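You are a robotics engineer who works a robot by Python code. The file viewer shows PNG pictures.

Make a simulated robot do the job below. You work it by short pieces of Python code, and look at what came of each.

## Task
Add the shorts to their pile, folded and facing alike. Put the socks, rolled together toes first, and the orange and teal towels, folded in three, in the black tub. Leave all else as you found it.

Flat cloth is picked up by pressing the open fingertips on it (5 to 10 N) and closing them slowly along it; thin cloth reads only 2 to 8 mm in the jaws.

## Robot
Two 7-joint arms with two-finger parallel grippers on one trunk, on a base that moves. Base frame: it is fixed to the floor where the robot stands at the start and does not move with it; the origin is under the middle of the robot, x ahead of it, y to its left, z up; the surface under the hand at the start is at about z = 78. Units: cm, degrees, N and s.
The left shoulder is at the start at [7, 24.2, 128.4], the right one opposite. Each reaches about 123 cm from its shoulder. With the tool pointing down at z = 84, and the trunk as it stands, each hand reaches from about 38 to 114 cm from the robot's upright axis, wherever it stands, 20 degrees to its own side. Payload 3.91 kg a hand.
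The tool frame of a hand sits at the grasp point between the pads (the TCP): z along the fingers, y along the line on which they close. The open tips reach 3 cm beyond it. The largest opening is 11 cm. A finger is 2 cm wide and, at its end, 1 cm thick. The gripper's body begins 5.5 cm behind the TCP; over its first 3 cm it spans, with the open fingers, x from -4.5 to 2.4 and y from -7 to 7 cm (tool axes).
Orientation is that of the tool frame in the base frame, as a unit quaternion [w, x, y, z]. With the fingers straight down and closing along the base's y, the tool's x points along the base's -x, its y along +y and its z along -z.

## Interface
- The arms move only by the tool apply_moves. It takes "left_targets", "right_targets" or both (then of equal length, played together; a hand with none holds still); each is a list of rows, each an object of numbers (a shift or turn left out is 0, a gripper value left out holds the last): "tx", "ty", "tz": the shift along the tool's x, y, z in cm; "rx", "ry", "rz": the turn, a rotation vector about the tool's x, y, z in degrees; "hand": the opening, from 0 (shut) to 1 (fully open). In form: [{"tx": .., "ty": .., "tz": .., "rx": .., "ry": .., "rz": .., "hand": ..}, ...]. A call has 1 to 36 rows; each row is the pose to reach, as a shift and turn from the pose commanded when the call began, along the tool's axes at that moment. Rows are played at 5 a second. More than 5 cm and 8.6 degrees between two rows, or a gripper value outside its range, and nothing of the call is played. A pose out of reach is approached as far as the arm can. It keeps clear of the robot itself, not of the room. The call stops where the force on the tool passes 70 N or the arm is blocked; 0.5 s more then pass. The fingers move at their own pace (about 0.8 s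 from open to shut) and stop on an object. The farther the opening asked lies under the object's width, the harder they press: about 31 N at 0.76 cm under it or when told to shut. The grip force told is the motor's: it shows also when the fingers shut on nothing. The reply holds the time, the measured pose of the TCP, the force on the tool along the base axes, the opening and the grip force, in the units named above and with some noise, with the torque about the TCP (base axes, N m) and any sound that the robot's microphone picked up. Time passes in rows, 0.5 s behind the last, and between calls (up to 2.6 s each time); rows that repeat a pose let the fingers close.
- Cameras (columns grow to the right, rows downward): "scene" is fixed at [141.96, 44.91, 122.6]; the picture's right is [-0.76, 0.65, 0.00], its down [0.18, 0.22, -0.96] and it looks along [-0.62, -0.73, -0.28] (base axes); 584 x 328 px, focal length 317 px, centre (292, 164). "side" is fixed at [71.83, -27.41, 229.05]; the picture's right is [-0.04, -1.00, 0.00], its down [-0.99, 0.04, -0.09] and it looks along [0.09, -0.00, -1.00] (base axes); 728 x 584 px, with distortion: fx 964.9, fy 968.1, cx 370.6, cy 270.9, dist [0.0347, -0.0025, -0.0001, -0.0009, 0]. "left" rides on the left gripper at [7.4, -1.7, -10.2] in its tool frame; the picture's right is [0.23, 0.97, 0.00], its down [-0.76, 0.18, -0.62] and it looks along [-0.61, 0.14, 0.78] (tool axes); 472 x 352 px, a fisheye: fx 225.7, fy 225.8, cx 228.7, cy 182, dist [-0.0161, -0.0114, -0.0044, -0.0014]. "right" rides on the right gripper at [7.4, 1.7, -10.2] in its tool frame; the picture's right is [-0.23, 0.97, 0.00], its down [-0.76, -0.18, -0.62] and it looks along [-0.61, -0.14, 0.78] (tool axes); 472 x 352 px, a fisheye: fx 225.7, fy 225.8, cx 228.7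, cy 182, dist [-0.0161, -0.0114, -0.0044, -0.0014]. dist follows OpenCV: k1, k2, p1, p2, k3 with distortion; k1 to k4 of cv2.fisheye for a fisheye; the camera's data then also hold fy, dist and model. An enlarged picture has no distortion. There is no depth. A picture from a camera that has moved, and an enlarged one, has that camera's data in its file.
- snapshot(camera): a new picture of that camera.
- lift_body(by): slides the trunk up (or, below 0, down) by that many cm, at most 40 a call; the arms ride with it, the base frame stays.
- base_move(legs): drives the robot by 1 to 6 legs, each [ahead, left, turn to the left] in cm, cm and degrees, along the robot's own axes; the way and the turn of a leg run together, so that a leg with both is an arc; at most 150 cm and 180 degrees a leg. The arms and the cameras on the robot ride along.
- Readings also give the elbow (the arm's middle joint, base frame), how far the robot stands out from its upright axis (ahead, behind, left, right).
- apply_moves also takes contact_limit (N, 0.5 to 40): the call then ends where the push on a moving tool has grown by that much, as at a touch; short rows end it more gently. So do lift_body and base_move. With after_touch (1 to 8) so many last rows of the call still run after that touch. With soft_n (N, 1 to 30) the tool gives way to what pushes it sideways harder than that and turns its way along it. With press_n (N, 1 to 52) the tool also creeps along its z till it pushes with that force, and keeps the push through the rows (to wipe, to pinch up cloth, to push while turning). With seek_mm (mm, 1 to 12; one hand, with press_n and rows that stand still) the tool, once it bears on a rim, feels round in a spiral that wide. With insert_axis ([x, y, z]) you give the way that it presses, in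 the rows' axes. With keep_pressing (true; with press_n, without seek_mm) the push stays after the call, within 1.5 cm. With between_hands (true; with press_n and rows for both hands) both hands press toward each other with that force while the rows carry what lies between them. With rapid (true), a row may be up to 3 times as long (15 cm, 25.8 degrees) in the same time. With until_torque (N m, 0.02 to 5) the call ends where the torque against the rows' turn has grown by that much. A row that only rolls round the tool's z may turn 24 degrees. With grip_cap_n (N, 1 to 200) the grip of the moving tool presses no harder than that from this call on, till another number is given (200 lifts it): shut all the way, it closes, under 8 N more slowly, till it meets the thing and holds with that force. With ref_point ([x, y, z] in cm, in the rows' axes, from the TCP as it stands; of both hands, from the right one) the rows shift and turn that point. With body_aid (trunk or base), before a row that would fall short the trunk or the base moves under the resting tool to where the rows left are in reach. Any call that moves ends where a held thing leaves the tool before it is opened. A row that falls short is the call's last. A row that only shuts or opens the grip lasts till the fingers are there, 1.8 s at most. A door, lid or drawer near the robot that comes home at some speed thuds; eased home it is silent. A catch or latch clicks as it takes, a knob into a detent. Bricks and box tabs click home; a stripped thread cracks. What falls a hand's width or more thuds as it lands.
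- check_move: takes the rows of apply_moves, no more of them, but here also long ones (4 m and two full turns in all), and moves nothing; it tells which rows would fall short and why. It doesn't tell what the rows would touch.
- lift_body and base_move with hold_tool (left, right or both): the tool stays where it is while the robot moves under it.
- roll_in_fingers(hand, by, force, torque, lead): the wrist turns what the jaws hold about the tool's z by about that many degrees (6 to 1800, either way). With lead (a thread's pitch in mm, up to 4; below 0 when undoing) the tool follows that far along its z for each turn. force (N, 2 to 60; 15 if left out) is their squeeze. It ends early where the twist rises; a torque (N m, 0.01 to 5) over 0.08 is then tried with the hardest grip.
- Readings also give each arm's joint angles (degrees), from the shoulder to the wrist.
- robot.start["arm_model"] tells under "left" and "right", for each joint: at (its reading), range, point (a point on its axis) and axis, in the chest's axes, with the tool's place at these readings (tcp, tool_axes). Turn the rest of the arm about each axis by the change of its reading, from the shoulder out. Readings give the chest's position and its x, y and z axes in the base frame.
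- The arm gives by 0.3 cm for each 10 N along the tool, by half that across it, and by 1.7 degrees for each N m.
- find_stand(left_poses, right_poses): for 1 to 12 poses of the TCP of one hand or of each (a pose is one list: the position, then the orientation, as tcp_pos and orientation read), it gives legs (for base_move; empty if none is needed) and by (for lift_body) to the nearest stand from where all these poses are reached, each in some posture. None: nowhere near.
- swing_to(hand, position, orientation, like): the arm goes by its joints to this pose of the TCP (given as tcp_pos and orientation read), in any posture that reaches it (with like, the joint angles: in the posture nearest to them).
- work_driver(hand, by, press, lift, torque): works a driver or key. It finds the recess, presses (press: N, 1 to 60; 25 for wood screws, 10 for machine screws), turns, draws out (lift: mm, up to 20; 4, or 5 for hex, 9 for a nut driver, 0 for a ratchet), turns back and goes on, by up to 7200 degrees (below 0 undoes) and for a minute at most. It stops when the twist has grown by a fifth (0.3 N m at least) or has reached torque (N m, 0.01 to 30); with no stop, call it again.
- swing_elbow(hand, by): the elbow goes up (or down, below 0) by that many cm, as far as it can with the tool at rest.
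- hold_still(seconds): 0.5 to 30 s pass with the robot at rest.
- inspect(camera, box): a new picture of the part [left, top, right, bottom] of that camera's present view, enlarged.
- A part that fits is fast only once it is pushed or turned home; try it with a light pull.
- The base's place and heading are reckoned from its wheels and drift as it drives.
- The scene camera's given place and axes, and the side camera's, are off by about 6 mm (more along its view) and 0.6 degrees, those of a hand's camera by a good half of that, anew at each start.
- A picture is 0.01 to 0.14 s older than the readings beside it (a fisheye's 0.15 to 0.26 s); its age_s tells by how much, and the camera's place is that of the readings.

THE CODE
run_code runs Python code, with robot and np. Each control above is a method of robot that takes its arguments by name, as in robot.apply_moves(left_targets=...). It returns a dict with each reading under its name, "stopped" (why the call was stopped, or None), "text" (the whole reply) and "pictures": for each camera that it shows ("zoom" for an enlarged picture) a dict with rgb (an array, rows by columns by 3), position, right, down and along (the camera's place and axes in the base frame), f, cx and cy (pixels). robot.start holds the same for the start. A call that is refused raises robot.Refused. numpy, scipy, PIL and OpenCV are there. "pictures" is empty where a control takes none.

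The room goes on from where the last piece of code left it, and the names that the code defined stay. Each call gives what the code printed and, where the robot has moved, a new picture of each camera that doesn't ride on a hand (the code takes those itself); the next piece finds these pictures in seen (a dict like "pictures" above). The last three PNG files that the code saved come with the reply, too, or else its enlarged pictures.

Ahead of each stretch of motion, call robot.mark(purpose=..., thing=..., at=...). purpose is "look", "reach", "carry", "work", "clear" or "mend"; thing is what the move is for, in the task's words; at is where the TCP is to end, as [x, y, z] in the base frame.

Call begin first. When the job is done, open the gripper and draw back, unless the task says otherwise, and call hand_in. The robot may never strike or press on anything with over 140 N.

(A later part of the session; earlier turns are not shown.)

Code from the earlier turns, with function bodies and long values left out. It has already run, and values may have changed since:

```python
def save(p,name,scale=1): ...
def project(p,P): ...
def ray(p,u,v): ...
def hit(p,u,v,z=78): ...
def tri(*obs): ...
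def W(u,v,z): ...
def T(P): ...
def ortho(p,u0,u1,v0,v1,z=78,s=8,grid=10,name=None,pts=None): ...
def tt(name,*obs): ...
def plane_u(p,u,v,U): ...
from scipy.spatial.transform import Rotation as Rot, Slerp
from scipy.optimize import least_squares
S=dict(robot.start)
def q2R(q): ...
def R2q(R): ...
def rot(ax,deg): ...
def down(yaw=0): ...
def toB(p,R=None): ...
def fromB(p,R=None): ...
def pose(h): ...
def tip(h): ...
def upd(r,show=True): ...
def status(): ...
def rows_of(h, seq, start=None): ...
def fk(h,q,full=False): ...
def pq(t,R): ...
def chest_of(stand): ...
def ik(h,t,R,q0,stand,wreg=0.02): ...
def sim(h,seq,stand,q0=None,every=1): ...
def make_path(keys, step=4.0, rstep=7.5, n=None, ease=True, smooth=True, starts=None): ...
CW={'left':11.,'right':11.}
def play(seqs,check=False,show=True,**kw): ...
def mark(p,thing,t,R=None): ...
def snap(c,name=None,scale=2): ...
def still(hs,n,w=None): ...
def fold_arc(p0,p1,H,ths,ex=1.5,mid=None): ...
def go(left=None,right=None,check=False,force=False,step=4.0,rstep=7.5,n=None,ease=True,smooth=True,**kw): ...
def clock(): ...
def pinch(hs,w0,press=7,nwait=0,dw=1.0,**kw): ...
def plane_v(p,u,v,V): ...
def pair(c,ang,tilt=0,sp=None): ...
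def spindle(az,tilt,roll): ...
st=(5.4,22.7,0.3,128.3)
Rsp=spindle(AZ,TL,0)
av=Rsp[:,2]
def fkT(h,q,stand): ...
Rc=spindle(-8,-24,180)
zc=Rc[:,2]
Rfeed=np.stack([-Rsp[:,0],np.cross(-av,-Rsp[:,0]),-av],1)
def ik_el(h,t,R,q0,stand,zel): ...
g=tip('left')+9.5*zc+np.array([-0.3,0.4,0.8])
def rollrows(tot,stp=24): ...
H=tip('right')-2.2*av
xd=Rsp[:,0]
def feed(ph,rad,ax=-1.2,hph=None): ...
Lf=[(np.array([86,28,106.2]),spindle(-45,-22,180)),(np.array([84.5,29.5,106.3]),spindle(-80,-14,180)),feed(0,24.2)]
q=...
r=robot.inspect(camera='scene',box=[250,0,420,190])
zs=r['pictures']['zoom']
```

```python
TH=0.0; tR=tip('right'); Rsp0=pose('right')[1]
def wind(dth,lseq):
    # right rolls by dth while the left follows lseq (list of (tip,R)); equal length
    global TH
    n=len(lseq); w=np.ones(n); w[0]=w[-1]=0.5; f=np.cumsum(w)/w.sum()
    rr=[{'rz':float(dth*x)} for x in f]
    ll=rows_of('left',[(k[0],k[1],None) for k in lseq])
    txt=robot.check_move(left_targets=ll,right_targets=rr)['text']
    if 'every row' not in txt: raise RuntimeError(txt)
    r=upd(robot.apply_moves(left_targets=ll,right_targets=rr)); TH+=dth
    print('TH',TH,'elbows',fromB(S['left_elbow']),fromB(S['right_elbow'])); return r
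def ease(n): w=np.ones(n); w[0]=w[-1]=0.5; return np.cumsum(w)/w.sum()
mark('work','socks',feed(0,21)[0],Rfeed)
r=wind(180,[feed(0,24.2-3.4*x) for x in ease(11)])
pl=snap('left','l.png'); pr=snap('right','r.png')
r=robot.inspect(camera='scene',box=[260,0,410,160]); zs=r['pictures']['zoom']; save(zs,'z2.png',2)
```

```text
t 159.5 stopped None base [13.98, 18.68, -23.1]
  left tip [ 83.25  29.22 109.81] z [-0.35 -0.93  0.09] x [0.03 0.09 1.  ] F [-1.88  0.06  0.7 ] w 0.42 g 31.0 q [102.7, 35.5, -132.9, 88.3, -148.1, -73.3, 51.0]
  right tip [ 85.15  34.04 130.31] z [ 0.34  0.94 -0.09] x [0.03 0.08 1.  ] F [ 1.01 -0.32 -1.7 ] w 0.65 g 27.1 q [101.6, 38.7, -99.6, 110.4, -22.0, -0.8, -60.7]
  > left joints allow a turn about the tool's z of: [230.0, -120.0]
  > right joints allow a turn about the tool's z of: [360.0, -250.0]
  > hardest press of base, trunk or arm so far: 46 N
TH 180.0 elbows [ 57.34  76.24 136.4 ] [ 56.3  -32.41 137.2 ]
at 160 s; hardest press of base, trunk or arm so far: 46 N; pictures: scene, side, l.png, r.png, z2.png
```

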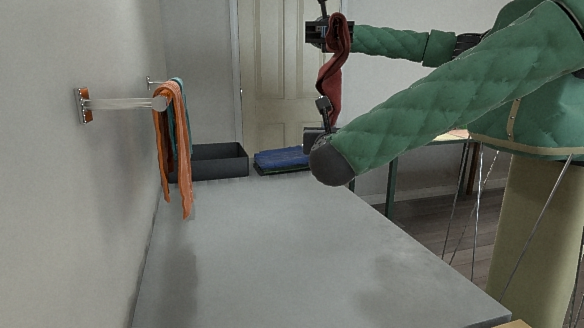

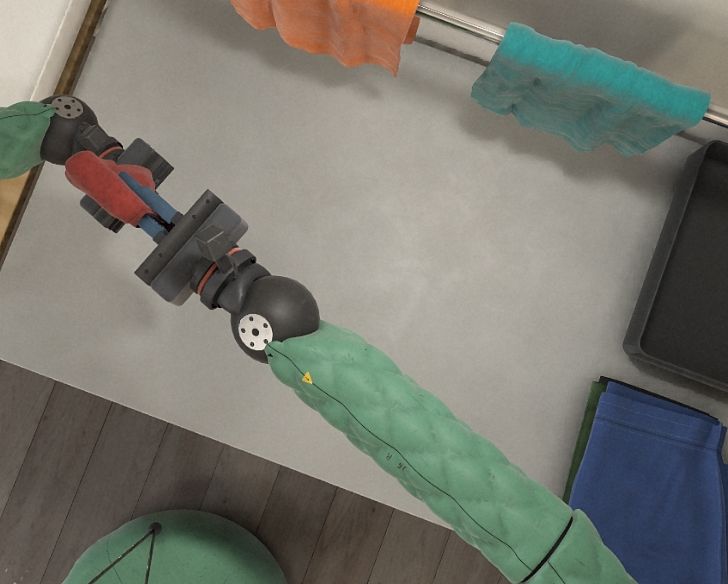

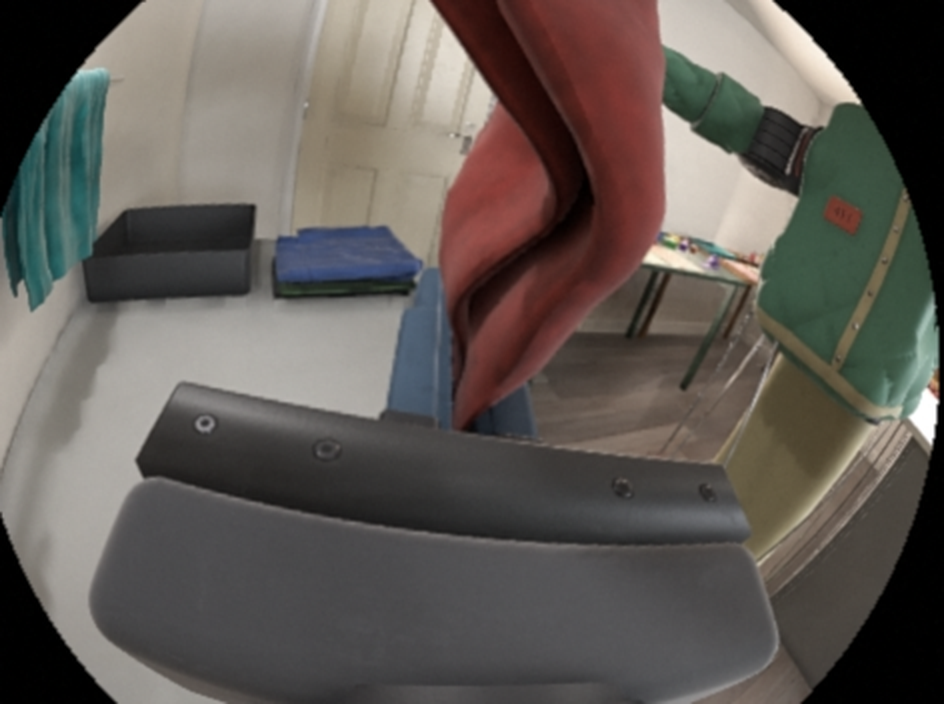

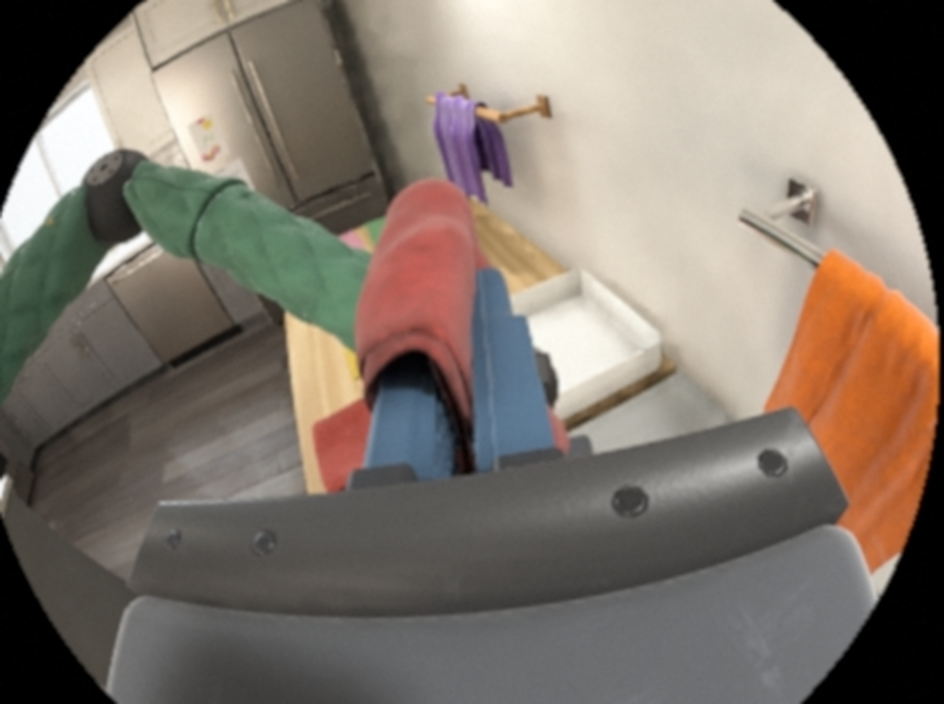

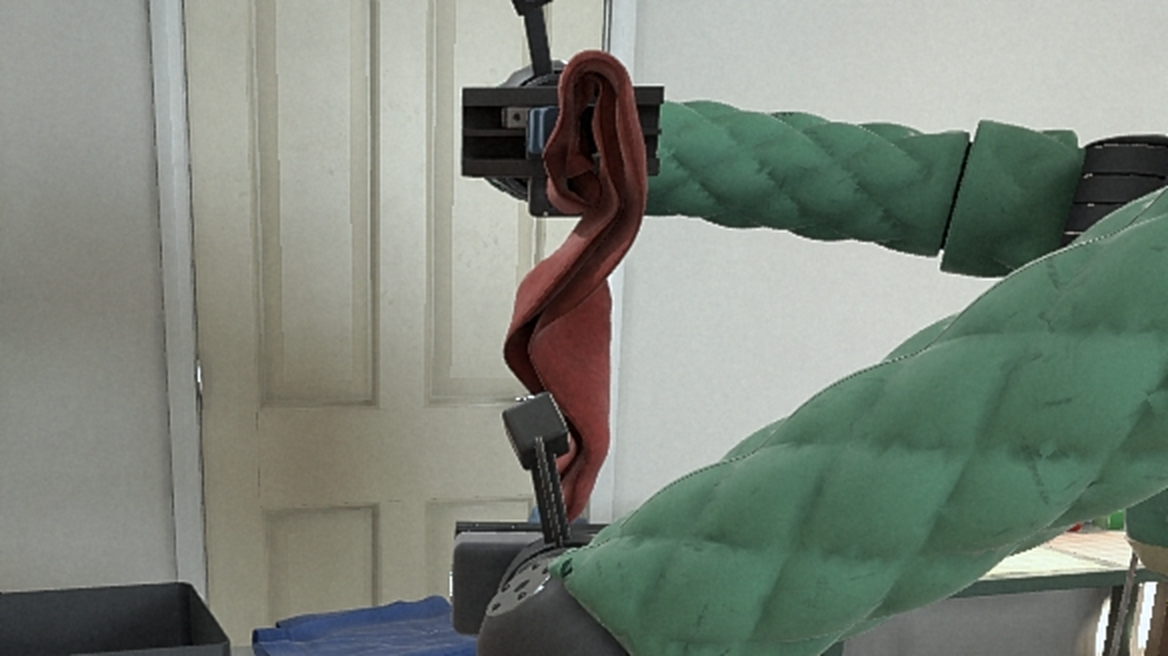

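```python
e=ease(11)
take=np.interp(e,[0,0.5,1],[0,4.7,8.2])
mark('work','socks',feed(0,12.6)[0],Rfeed)
r=wind(180,[feed(0,20.8-t,ax=-1.2-1.2*min(1,2*x)) for t,x in zip(take,e)])
pl=snap('left','l.png')
r=robot.inspect(camera='side',box=[20,110,240,310]); save(r['pictures']['zoom'],'z1.png',1.3)
r=robot.inspect(camera='scene',box=[280,0,390,110]); zs=r['pictures']['zoom']; save(zs,'z2.png',2)
```

```text
t 162.8 stopped None base [13.98, 18.68, -23.1]
  left tip [ 83.2   28.8  118.08] z [-0.34 -0.94  0.09] x [0.04 0.08 1.  ] F [-2.01  0.11  0.  ] w 0.42 g 31.8 q [108.6, 37.1, -131.7, 91.4, -146.9, -71.8, 56.4]
  right tip [ 85.22  34.01 130.31] z [ 0.34  0.94 -0.09] x [-0.03 -0.08 -1.  ] F [ 0.47 -0.34 -1.2 ] w 0.65 g 26.8 q [100.4, 38.8, -98.1, 110.1, 65.2, -0.8, 31.4]
  > left joints allow a turn about the tool's z of: [240.0, -120.0]
  > right joints allow a turn about the tool's z of: [240.0, -360.0]
  > hardest press of base, trunk or arm so far: 46 N
TH 360.0 elbows [ 55.61  77.46 140.8 ] [ 56.43 -32.46 136.3 ]
at 164 s; hardest press of base, trunk or arm so far: 46 N; pictures: scene, side, l.png, z1.png, z2.png
```

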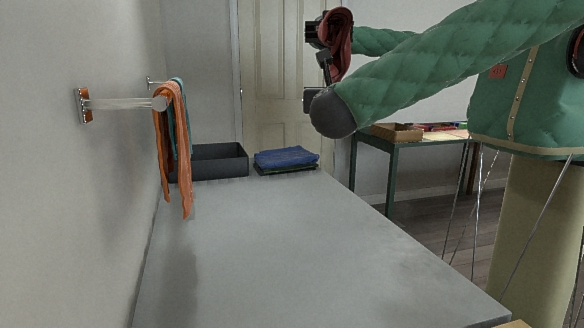

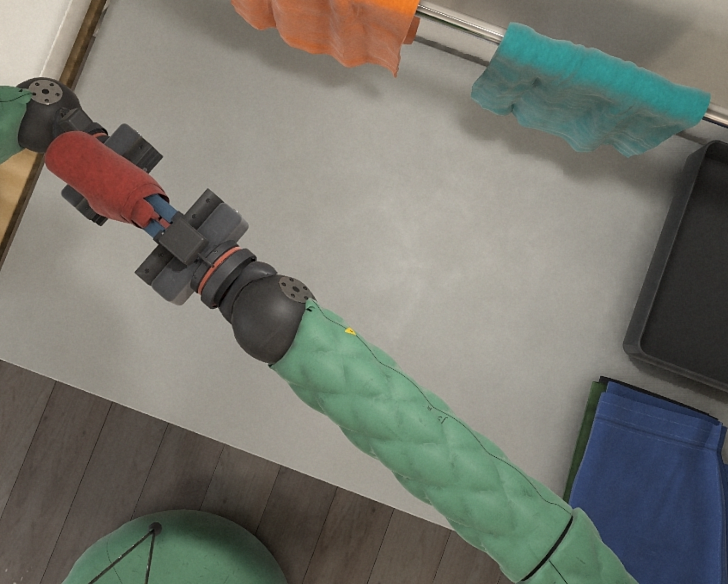

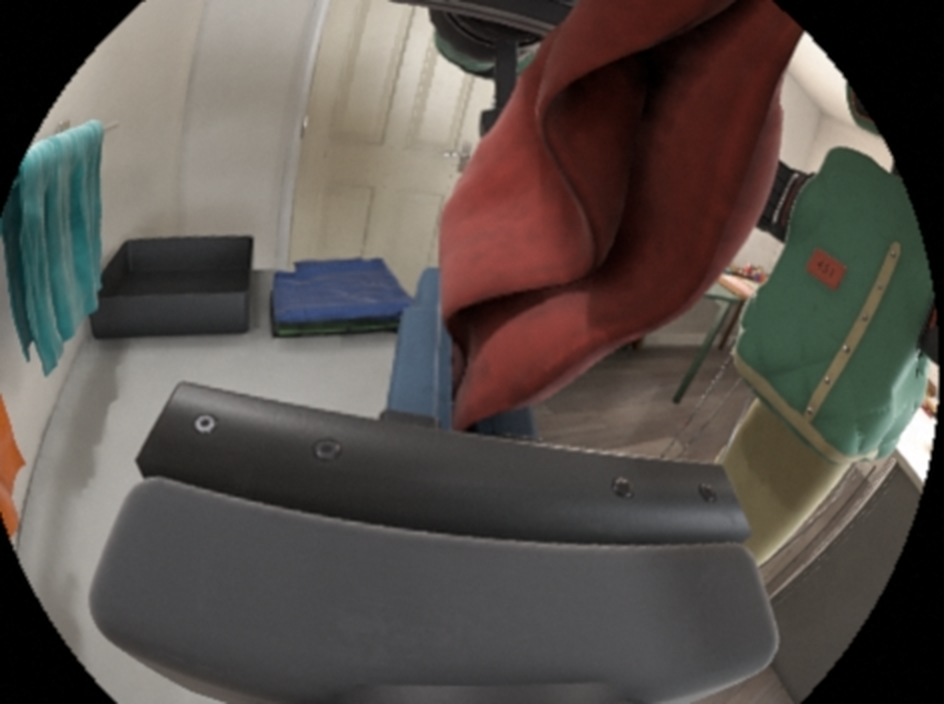

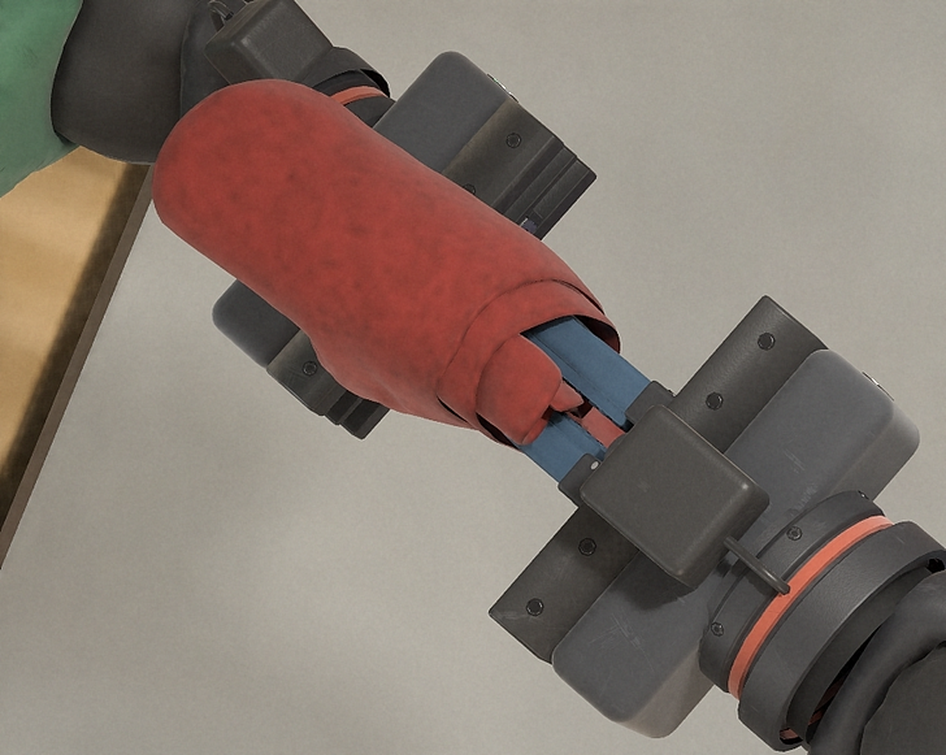

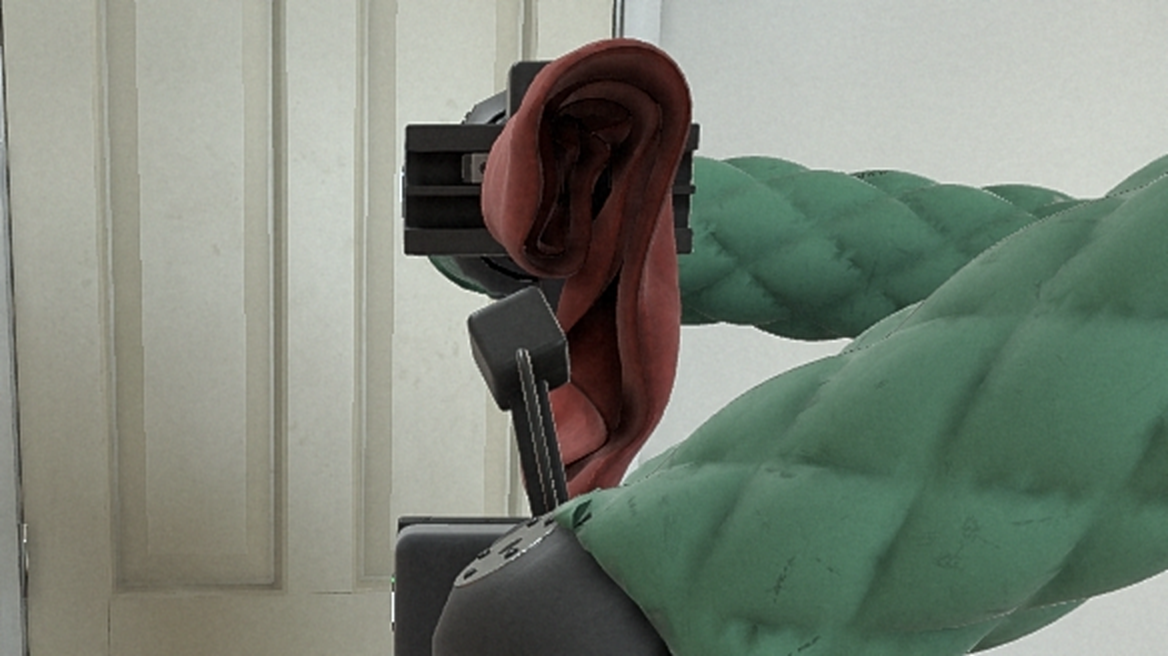

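```python
ysp=Rsp[:,1]; print('spindle y',ysp)
e=ease(8)
seq=[(feed(0,12.6-4.8*x,ax=-2.4+0.9*x)[0]+ysp*1.5*x,Rfeed) for x in e]
mark('work','socks',seq[-1][0],Rfeed)
r=wind(120,seq)
pl=snap('left','l.png')
r=robot.inspect(camera='side',box=[20,110,240,310]); save(r['pictures']['zoom'],'z1.png',1.3)
r=robot.inspect(camera='scene',box=[280,0,390,110]); zs=r['pictures']['zoom']; save(zs,'z2.png',2)
```

```text
spindle y [-0.94  0.34  0.  ]
t 166.3 stopped None base [13.98, 18.68, -23.1]
  left tip [ 82.21  30.53 122.83] z [-0.34 -0.94  0.08] x [0.02 0.08 1.  ] F [-2.17 -0.28  0.4 ] w 0.42 g 30.9 q [113.3, 39.4, -132.6, 94.0, -146.9, -71.7, 58.8]
  right tip [ 85.13  34.05 130.34] z [ 0.34  0.94 -0.08] x [-0.8   0.33  0.5 ] F [ 0.43 -0.25 -0.8 ] w 0.65 g 27.0 q [102.3, 38.6, -100.6, 110.4, 123.3, 1.6, 94.3]
  > left joints allow a turn about the tool's z of: [240.0, -120.0]
  > right joints allow a turn about the tool's z of: [120.0, -360.0]
  > hardest press of base, trunk or arm so far: 46 N
TH 480.0 elbows [ 53.29  79.29 143.8 ] [ 56.26 -32.31 137.7 ]
at 167 s; hardest press of base, trunk or arm so far: 46 N; pictures: scene, side, l.png, z1.png, z2.png
```

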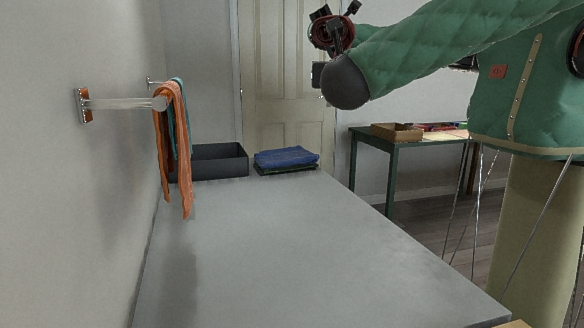

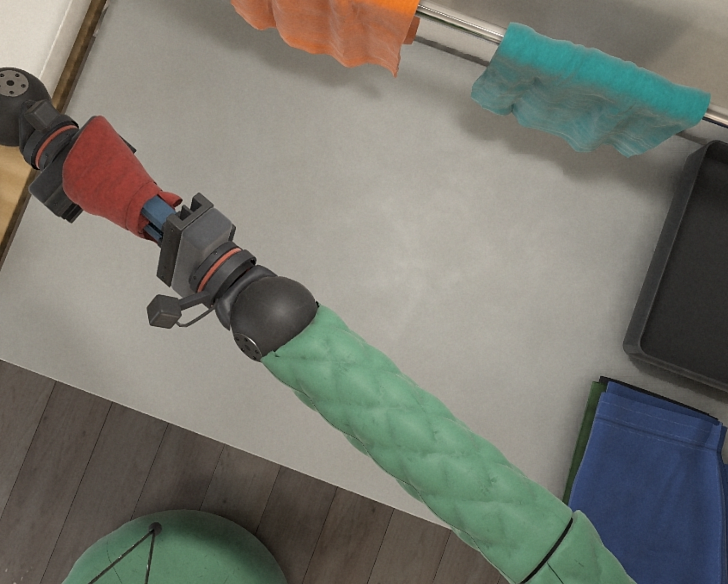

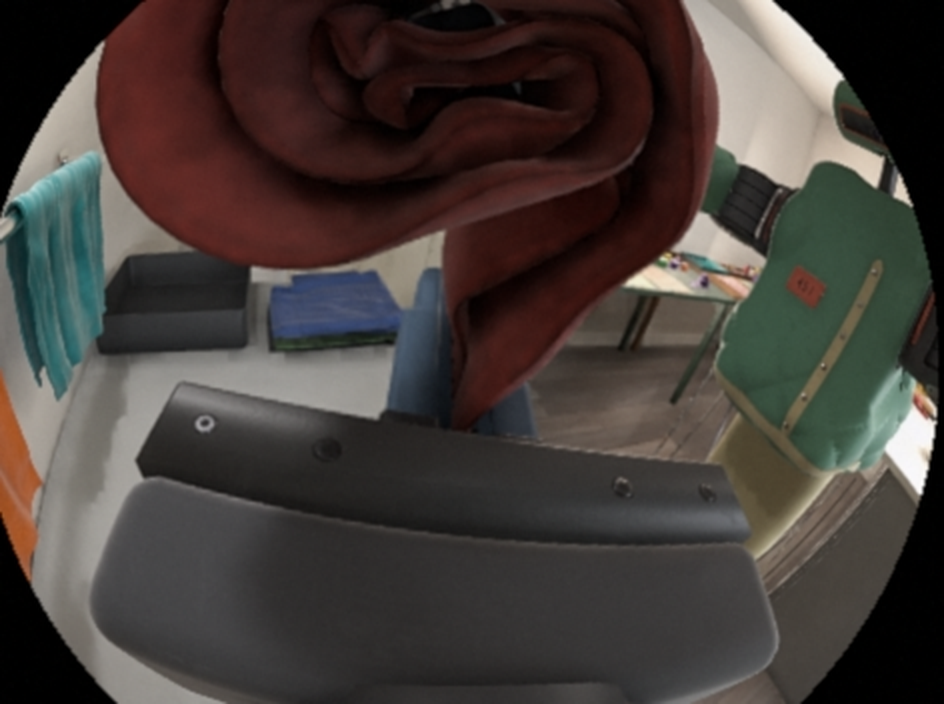

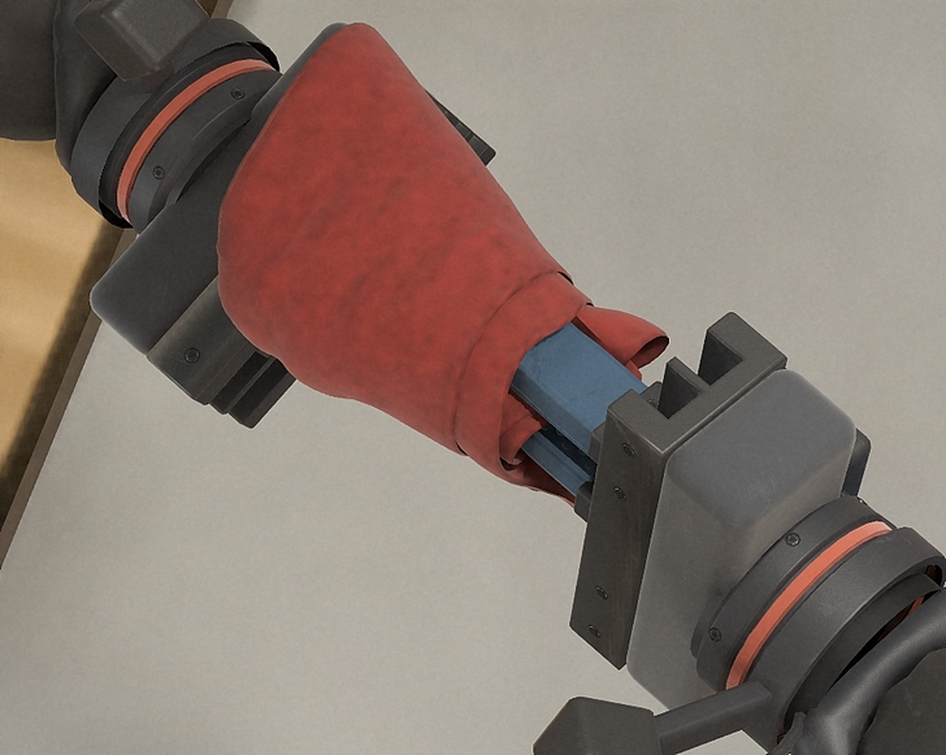

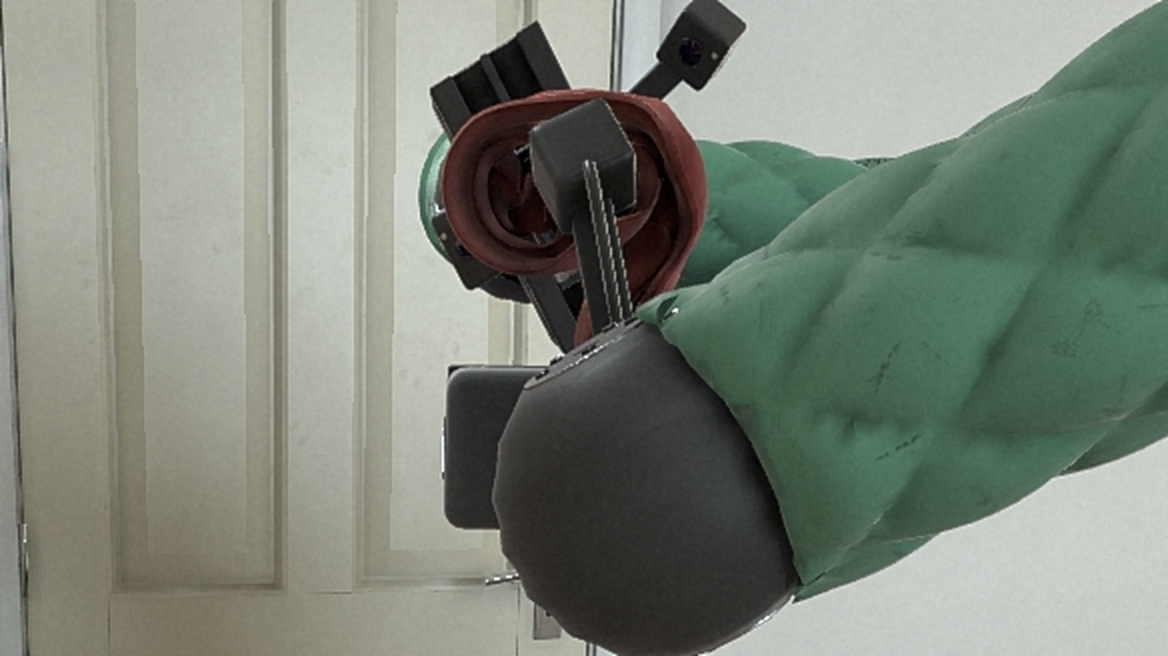

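```python
t0=tip('left')
mark('clear','socks',t0+14*av,Rfeed)
r=go([(t0,Rfeed,2.4)],n=2)
r=go([(t0+7.5*av,Rfeed,2.4),(t0+15*av+[0,0,-1],Rfeed,4)],step=2.5)
mark('work','socks',tip('right'),pose('right')[1])
rr=[{'rz':float(108*x)} for x in ease(8)]
print(robot.check_move(right_targets=rr)['text'])
r=upd(robot.apply_moves(right_targets=rr)); TH+=108
pl=snap('left','l.png')
r=robot.inspect(camera='side',box=[20,110,240,310]); zz=r['pictures']['zoom']; save(zz,'z1.png',1.3)
r=robot.inspect(camera='scene',box=[280,0,390,110]); zs=r['pictures']['zoom']; save(zs,'z2.png',2)
```

```text
t 168.1 stopped None base [13.98, 18.68, -23.1]
  left tip [ 82.24  30.56 122.83] z [-0.34 -0.94  0.09] x [0.03 0.09 1.  ] F [-2.18  0.25  0.1 ] w 2.39 g 0.0 q [113.0, 39.5, -132.3, 93.9, -146.5, -71.9, 58.6]
  right tip [ 85.13  34.05 130.34] z [ 0.34  0.94 -0.08] x [-0.8   0.33  0.5 ] F [ 0.3 -0.2 -0.5] w 0.65 g 26.8 q [102.3, 38.6, -100.6, 110.4, 123.3, 1.5, 94.3]
  > left joints allow a turn about the tool's z of: [240.0, -120.0]
  > hardest press of base, trunk or arm so far: 46 N
t 171.1 stopped None base [13.98, 18.68, -23.1]
  left tip [ 87.24  44.58 120.69] z [-0.34 -0.94  0.09] x [0.03 0.08 1.  ] F [-1.68  0.36  0.2 ] w 4.1 g 0.0 q [110.9, 43.6, -135.2, 81.8, -151.2, -85.9, 62.2]
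  right tip [ 85.13  34.1  130.34] z [ 0.34  0.94 -0.08] x [-0.8   0.34  0.5 ] F [ 0.29 -0.42 -0.8 ] w 0.65 g 27.5 q [102.3, 38.7, -100.5, 110.4, 123.3, 1.5, 94.3]
  > left joints allow a turn about the tool's z of: [240.0, -110.0]
  > hardest press of base, trunk or arm so far: 46 N
every row is in reach
t 173.8 stopped None base [13.98, 18.68, -23.1]
  left tip [ 87.24  44.59 120.68] z [-0.34 -0.94  0.09] x [0.03 0.08 1.  ] F [-1.65  0.05  0.  ] w 4.1 g 0.0 q [110.9, 43.6, -135.2, 81.8, -151.2, -85.9, 62.2]
  right tip [ 85.09  34.14 130.33] z [ 0.34  0.94 -0.08] x [ 0.72 -0.2   0.67] F [ 0.42 -0.47 -0.6 ] w 0.65 g 27.4 q [101.0, 38.8, -98.9, 110.4, 165.1, 0.8, 159.7]
  > right joints allow a turn about the tool's z of: [10.0, -360.0]
  > hardest press of base, trunk or arm so far: 46 N
at 174 s; hardest press of base, trunk or arm so far: 46 N; pictures: scene, side, l.png, z1.png, z2.png
```

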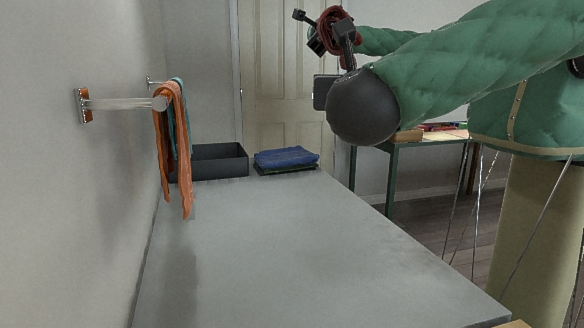

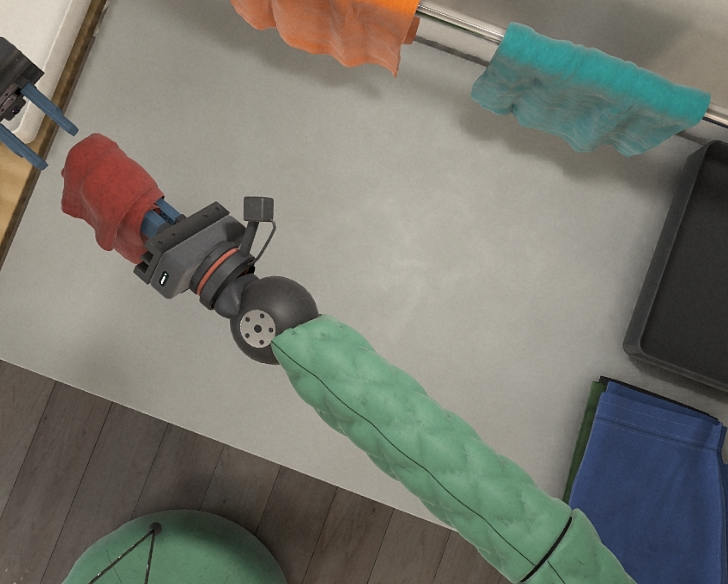

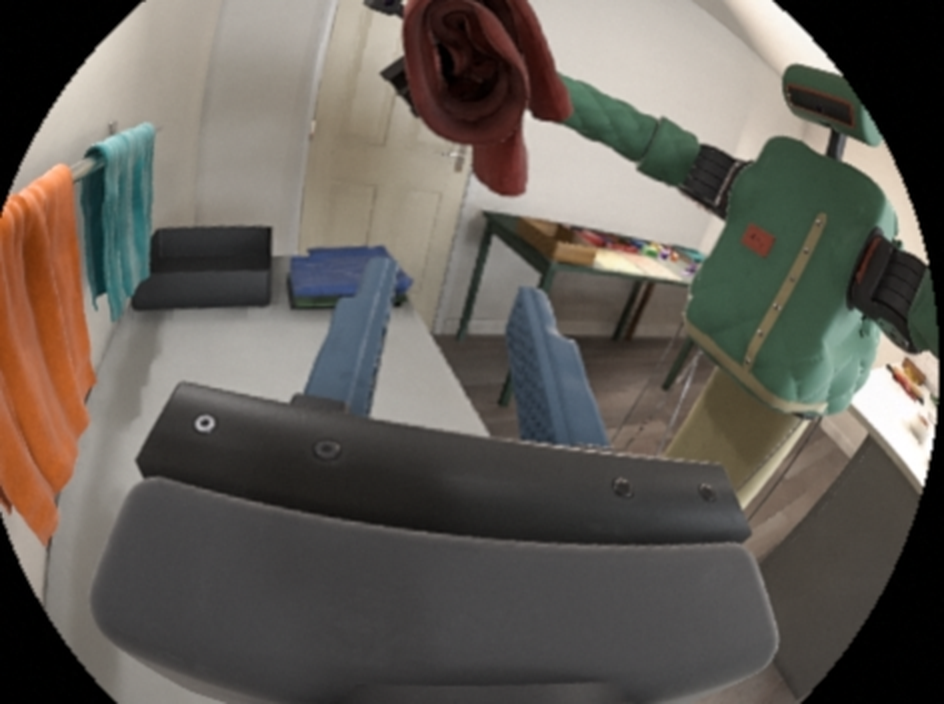

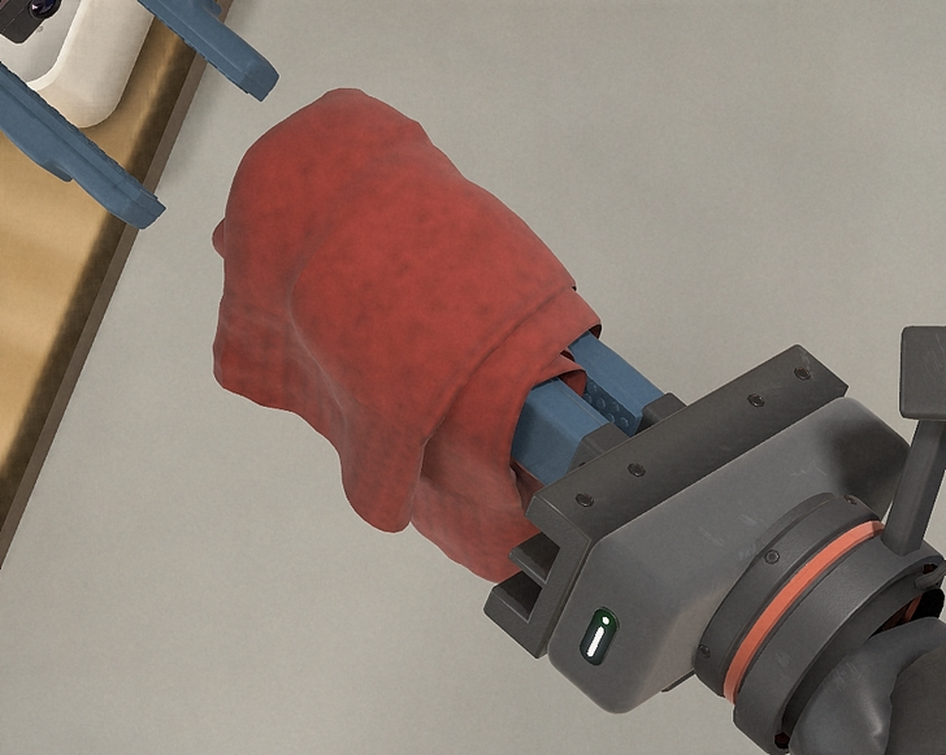

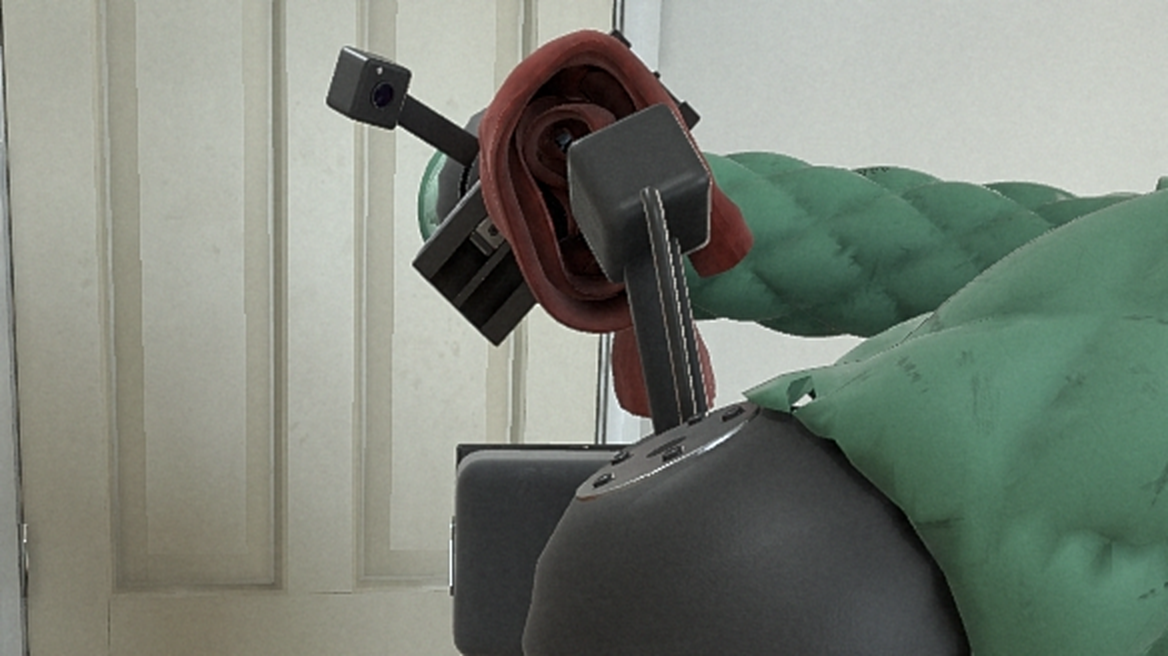

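```python
H=tip('right')-2.2*av
Rtk=np.stack([av,np.cross(xd,av),xd],1); print(np.linalg.det(Rtk))
ptk=lambda ax: H+ax*av+2.6*xd+0.7*ysp
q0=np.array(S['left_joint angles'])
for axp in (15,20):
    qg,ep,er,el=ik('left',ptk(axp),Rtk,[105,42,-90,85,-75,100,130],st); print(np.round(qg),ep,er,el)
    for f in np.linspace(0,1,7):
        t,R=fkT('left',q0+(qg-q0)*f,st); d=t-H; print('   ',np.round(t),'ax %.1f rad %.1f'%(d@av,np.linalg.norm(d-(d@av)*av)),R[:,2])
print(ik('left',ptk(3.2),Rtk,qg,st))
```

```text
0.9999999999999999
[105.  43. -90.  90. -75.  98. 118.] 0.00395465894387548 0.01873762549062311 [ 53.44  81.46 138.97]
    [ 86.  45. 121.] ax 13.4 rad 9.0 [-0.34 -0.94  0.09]
    [ 98.  39. 125.] ax 12.0 rad 11.1 [ 0.17 -0.98  0.1 ]
    [107.  39. 128.] ax 14.9 rad 19.1 [ 0.59 -0.81  0.02]
    [111.  42. 127.] ax 18.5 rad 22.2 [ 0.8  -0.55 -0.24]
    [109.  44. 125.] ax 19.7 rad 19.5 [ 0.73 -0.35 -0.59]
    [100.  45. 124.] ax 17.8 rad 12.1 [ 0.42 -0.21 -0.88]
    [ 89.  46. 127.] ax 15.0 rad 2.7 [-0.03 -0.08 -1.  ]
[105.  45. -91.  87. -76.  98. 113.] 0.007300190658742708 0.027596604971587512 [ 52.35  82.86 138.44]
    [ 86.  45. 121.] ax 13.4 rad 9.0 [-0.34 -0.94  0.09]
    [ 98.  40. 125.] ax 13.0 rad 11.2 [ 0.18 -0.98  0.1 ]
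    [108.  41. 128.] ax 17.1 rad 19.2 [ 0.61 -0.79  0.01]
    [113.  45. 127.] ax 21.9 rad 22.1 [ 0.82 -0.52 -0.24]
    [110.  48. 125.] ax 24.2 rad 19.3 [ 0.75 -0.3  -0.59]
    [102.  49. 123.] ax 22.8 rad 11.9 [ 0.43 -0.18 -0.89]
    [ 90.  51. 126.] ax 20.0 rad 2.7 [-0.03 -0.08 -1.  ]
(array([107.31,  36.9 , -90.82,  94.4 , -71.8 ,  95.26, 128.57]), np.float64(0.011191828026327637), np.float64(0.02781843362459943), array([ 56.29,  76.84, 141.39]))
at 174 s; hardest press of base, trunk or arm so far: 46 N; pictures: none, as the robot has not moved
```

```python
def wrist_path(h,qg,tg,stand,n=8,via=None):
    q0=np.array(S[h+'_joint angles'],float); t0=tip(h); q=q0.copy(); out=[]
    for f in np.linspace(0,1,n+1)[1:]:
        qn=q0+(qg-q0)*f; tt=t0+(tg-t0)*f+(0 if via is None else np.asarray(via)*4*f*(1-f))
        s=least_squares(lambda x: np.r_[fkT(h,np.r_[x,qn[4:]],stand)[0]-tt,0.03*(x-qn[:4])],q[:4])
        q=np.r_[s.x,qn[4:]]; out.append((tt,fkT(h,q,stand)[1],q))
    return out
qg,ep,er,el=ik('left',ptk(14),Rtk,[105,42,-90,85,-75,100,130],st)
wp=wrist_path('left',qg,ptk(14),st,via=[3,1,0])
for t,R,q in wp: print(np.round(t),R[:,2],np.round(q))
L=[(t,R,4+6.5*(i+1)/8) for i,(t,R,q) in enumerate(wp)]; L[-1]=(ptk(14),Rtk,10.5)
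go(L,check=True,rstep=8)
```

```text
[ 89.  45. 121.] [ 0.06 -0.99  0.16] [ 111.   52. -132.   92. -142.  -63.   69.]
[ 90.  45. 122.] [ 0.38 -0.92  0.13] [ 110.   58. -127.  102. -132.  -40.   76.]
[ 90.  46. 123.] [ 0.6  -0.8  -0.02] [ 110.   62. -121.  109. -122.  -17.   83.]
[ 91.  46. 124.] [ 0.7  -0.67 -0.24] [ 111.   63. -114.  113. -113.    6.   91.]
[ 91.  46. 124.] [ 0.69 -0.53 -0.49] [ 111.   61. -108.  113. -103.   29.   98.]
[ 90.  46. 125.] [ 0.57 -0.37 -0.73] [ 111.   57. -101.  109.  -94.   52.  105.]
[ 90.  46. 126.] [ 0.33 -0.21 -0.92] [109.  50. -95. 101. -84.  75. 112.]
[ 88.  45. 127.] [-0.03 -0.08 -1.  ] [105.  43. -90.  90. -75.  98. 119.]
rows 26 left hand would fall short: row 26 (row 26: joint 6 at its end (1 is at the shoulder); short by 0.1 cm and 129.0 degrees; another posture of the arm reaches the last pose; with body_aid the robot looks for a place from which the rows are in reach)
at 177 s; hardest press of base, trunk or arm so far: 46 N; pictures: scene, side
```

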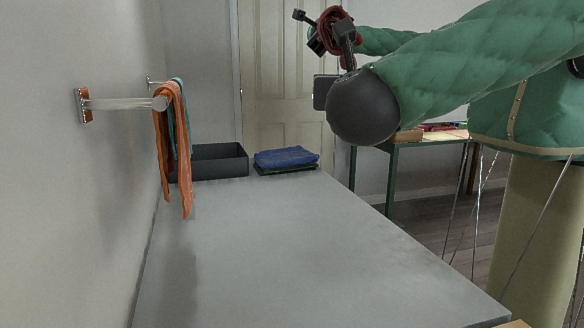

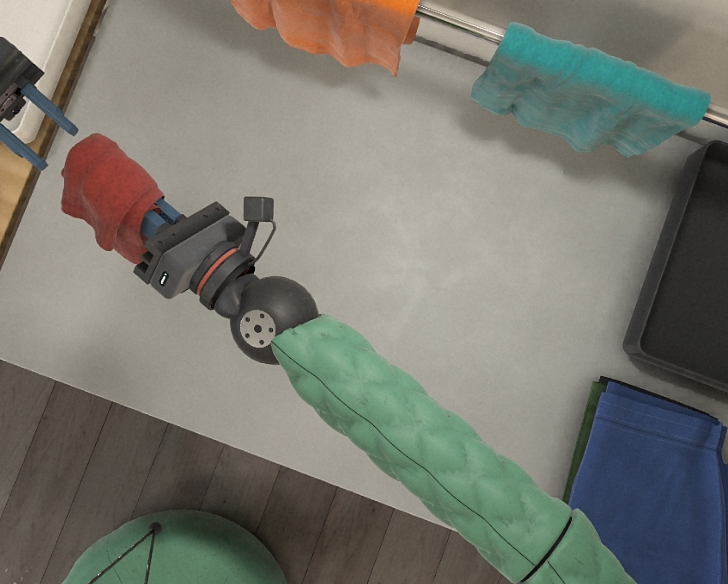

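```python
def rows_of(h,seq,start=None):
    p0,Rs=start or pose(h); out=[]; prev=np.zeros(3)
    for t,R,w in seq:
        p=np.asarray(t,float)-3*R[:,2]
        d=Rs.T@(p-p0); rv=np.degrees(Rot.from_matrix(Rs.T@R).as_rotvec()); n=np.linalg.norm(rv)
        if n>1e-6:
            alt=rv*(n-360)/n
            if np.linalg.norm(alt-prev)<np.linalg.norm(rv-prev): rv=alt
        prev=rv
        row=dict(tx=float(d[0]),ty=float(d[1]),tz=float(d[2]),rx=float(rv[0]),ry=float(rv[1]),rz=float(rv[2]))
        if w is not None: row['hand']=float(np.clip(w/11,0,1))
        out.append(row)
    return out
mark('reach','socks',ptk(3.2),Rtk)
r=go(L,rstep=8)
print('elbow',fromB(S['left_elbow']))
pl=snap('left','l.png')
r=robot.inspect(camera='scene',box=[280,0,400,110]); zs=r['pictures']['zoom']; save(zs,'z2.png',2)
```

```text
t 183.4 stopped None base [13.98, 18.68, -23.1]
  left tip [ 88.41  45.08 126.65] z [-0.03 -0.08 -1.  ] x [ 0.35  0.93 -0.08] F [-0.07  0.41  0.1 ] w 10.41 g 0.0 q [121.5, 40.6, -113.6, 91.4, -62.7, 85.6, 114.6]
  right tip [ 85.09  34.04 130.32] z [ 0.34  0.94 -0.08] x [ 0.72 -0.2   0.67] F [ 0.58 -0.08 -0.8 ] w 0.65 g 27.4 q [101.0, 38.8, -98.9, 110.4, 165.0, 0.7, 159.7]
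  > left joints allow a turn about the tool's z of: [290.0, -70.0]
  > hardest press of base, trunk or arm so far: 46 N
elbow [ 49.96  79.7  150.1 ]
at 183 s; hardest press of base, trunk or arm so far: 46 N; pictures: scene, side, l.png, z2.png
```

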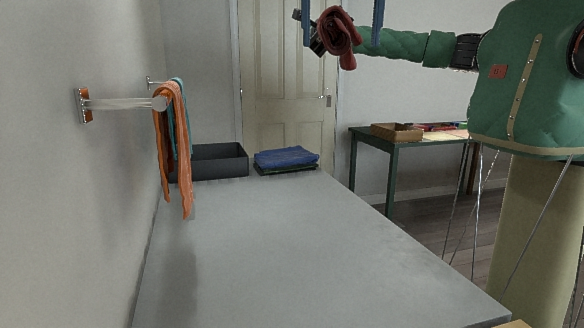

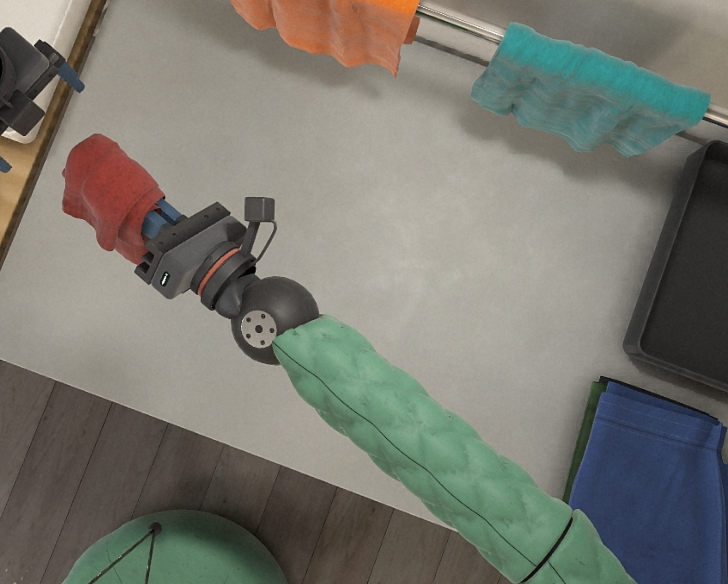

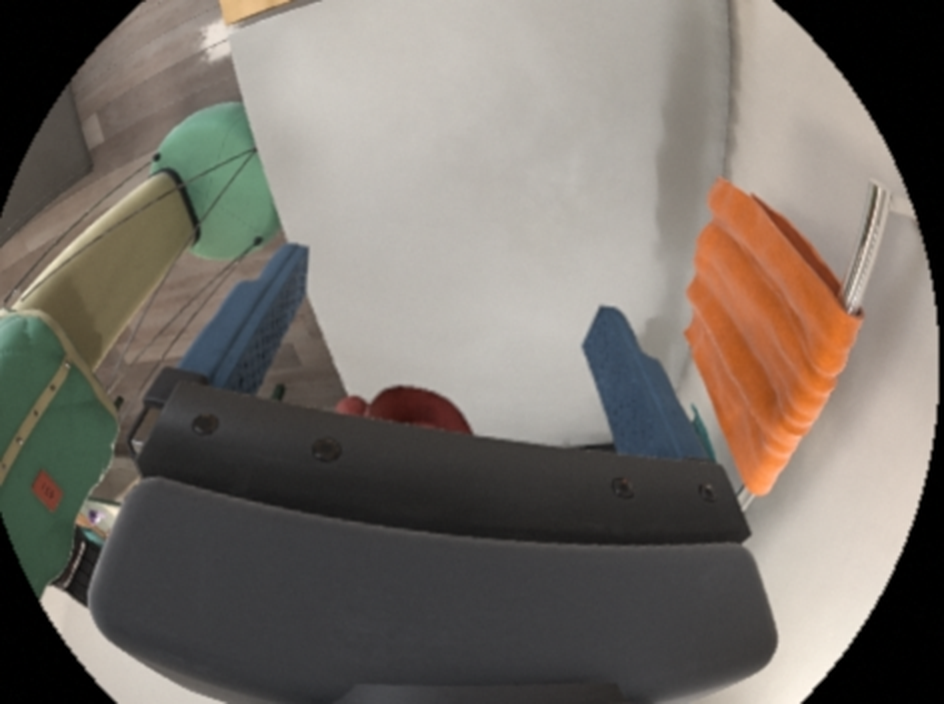

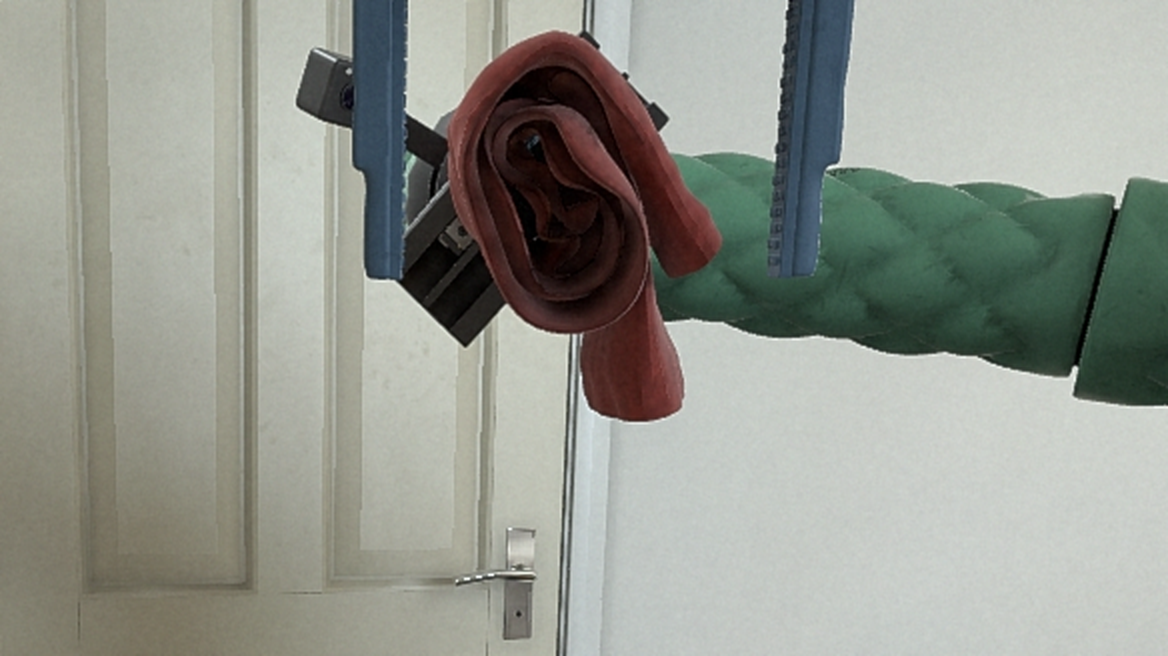

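```python
g=H+3.4*av+3.0*xd+0.4*ysp
r=go([(g,Rtk)],step=2.5)
r=upd(robot.apply_moves(left_targets=[{'hand':0.5},{'hand':0.0},{'hand':0.0}],grip_cap_n=9)); CW['left']=0
pl=snap('left','l.png')
r=robot.inspect(camera='scene',box=[280,0,400,110]); zs=r['pictures']['zoom']; save(zs,'z2.png',2)
```

```text
t 185.9 stopped None base [13.98, 18.68, -23.1]
  left tip [ 85.14  35.24 127.28] z [-0.03 -0.08 -1.  ] x [ 0.34  0.94 -0.09] F [-0.04  0.09  0.1 ] w 10.41 g 0.0 q [122.1, 35.3, -111.9, 95.5, -61.1, 82.5, 123.9]
  right tip [ 85.09  33.96 130.32] z [ 0.34  0.94 -0.08] x [ 0.72 -0.2   0.67] F [ 0.35 -0.06 -0.7 ] w 0.65 g 27.6 q [100.8, 38.8, -98.9, 110.4, 165.0, 0.7, 159.7]
  > left joints allow a turn about the tool's z of: [300.0, -60.0]
  > hardest press of base, trunk or arm so far: 46 N
t 191.2 stopped None base [13.98, 18.68, -23.1]
  left tip [ 85.07  35.28 127.23] z [-0.03 -0.08 -1.  ] x [ 0.34  0.94 -0.09] F [2.29 1.75 0.  ] w 3.72 g 5.6 q [121.8, 35.3, -111.7, 95.4, -60.8, 82.8, 123.9]
  right tip [ 85.03  33.94 130.35] z [ 0.34  0.94 -0.08] x [ 0.72 -0.2   0.67] F [-1.86 -1.24  0.1 ] w 0.65 g 27.6 q [100.8, 38.9, -98.8, 110.4, 164.9, 0.7, 159.6]
  > left joints allow a turn about the tool's z of: [300.0, -60.0]
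  > hardest press of base, trunk or arm so far: 46 N
at 191 s; hardest press of base, trunk or arm so far: 46 N; pictures: scene, side, l.png, z2.png
```

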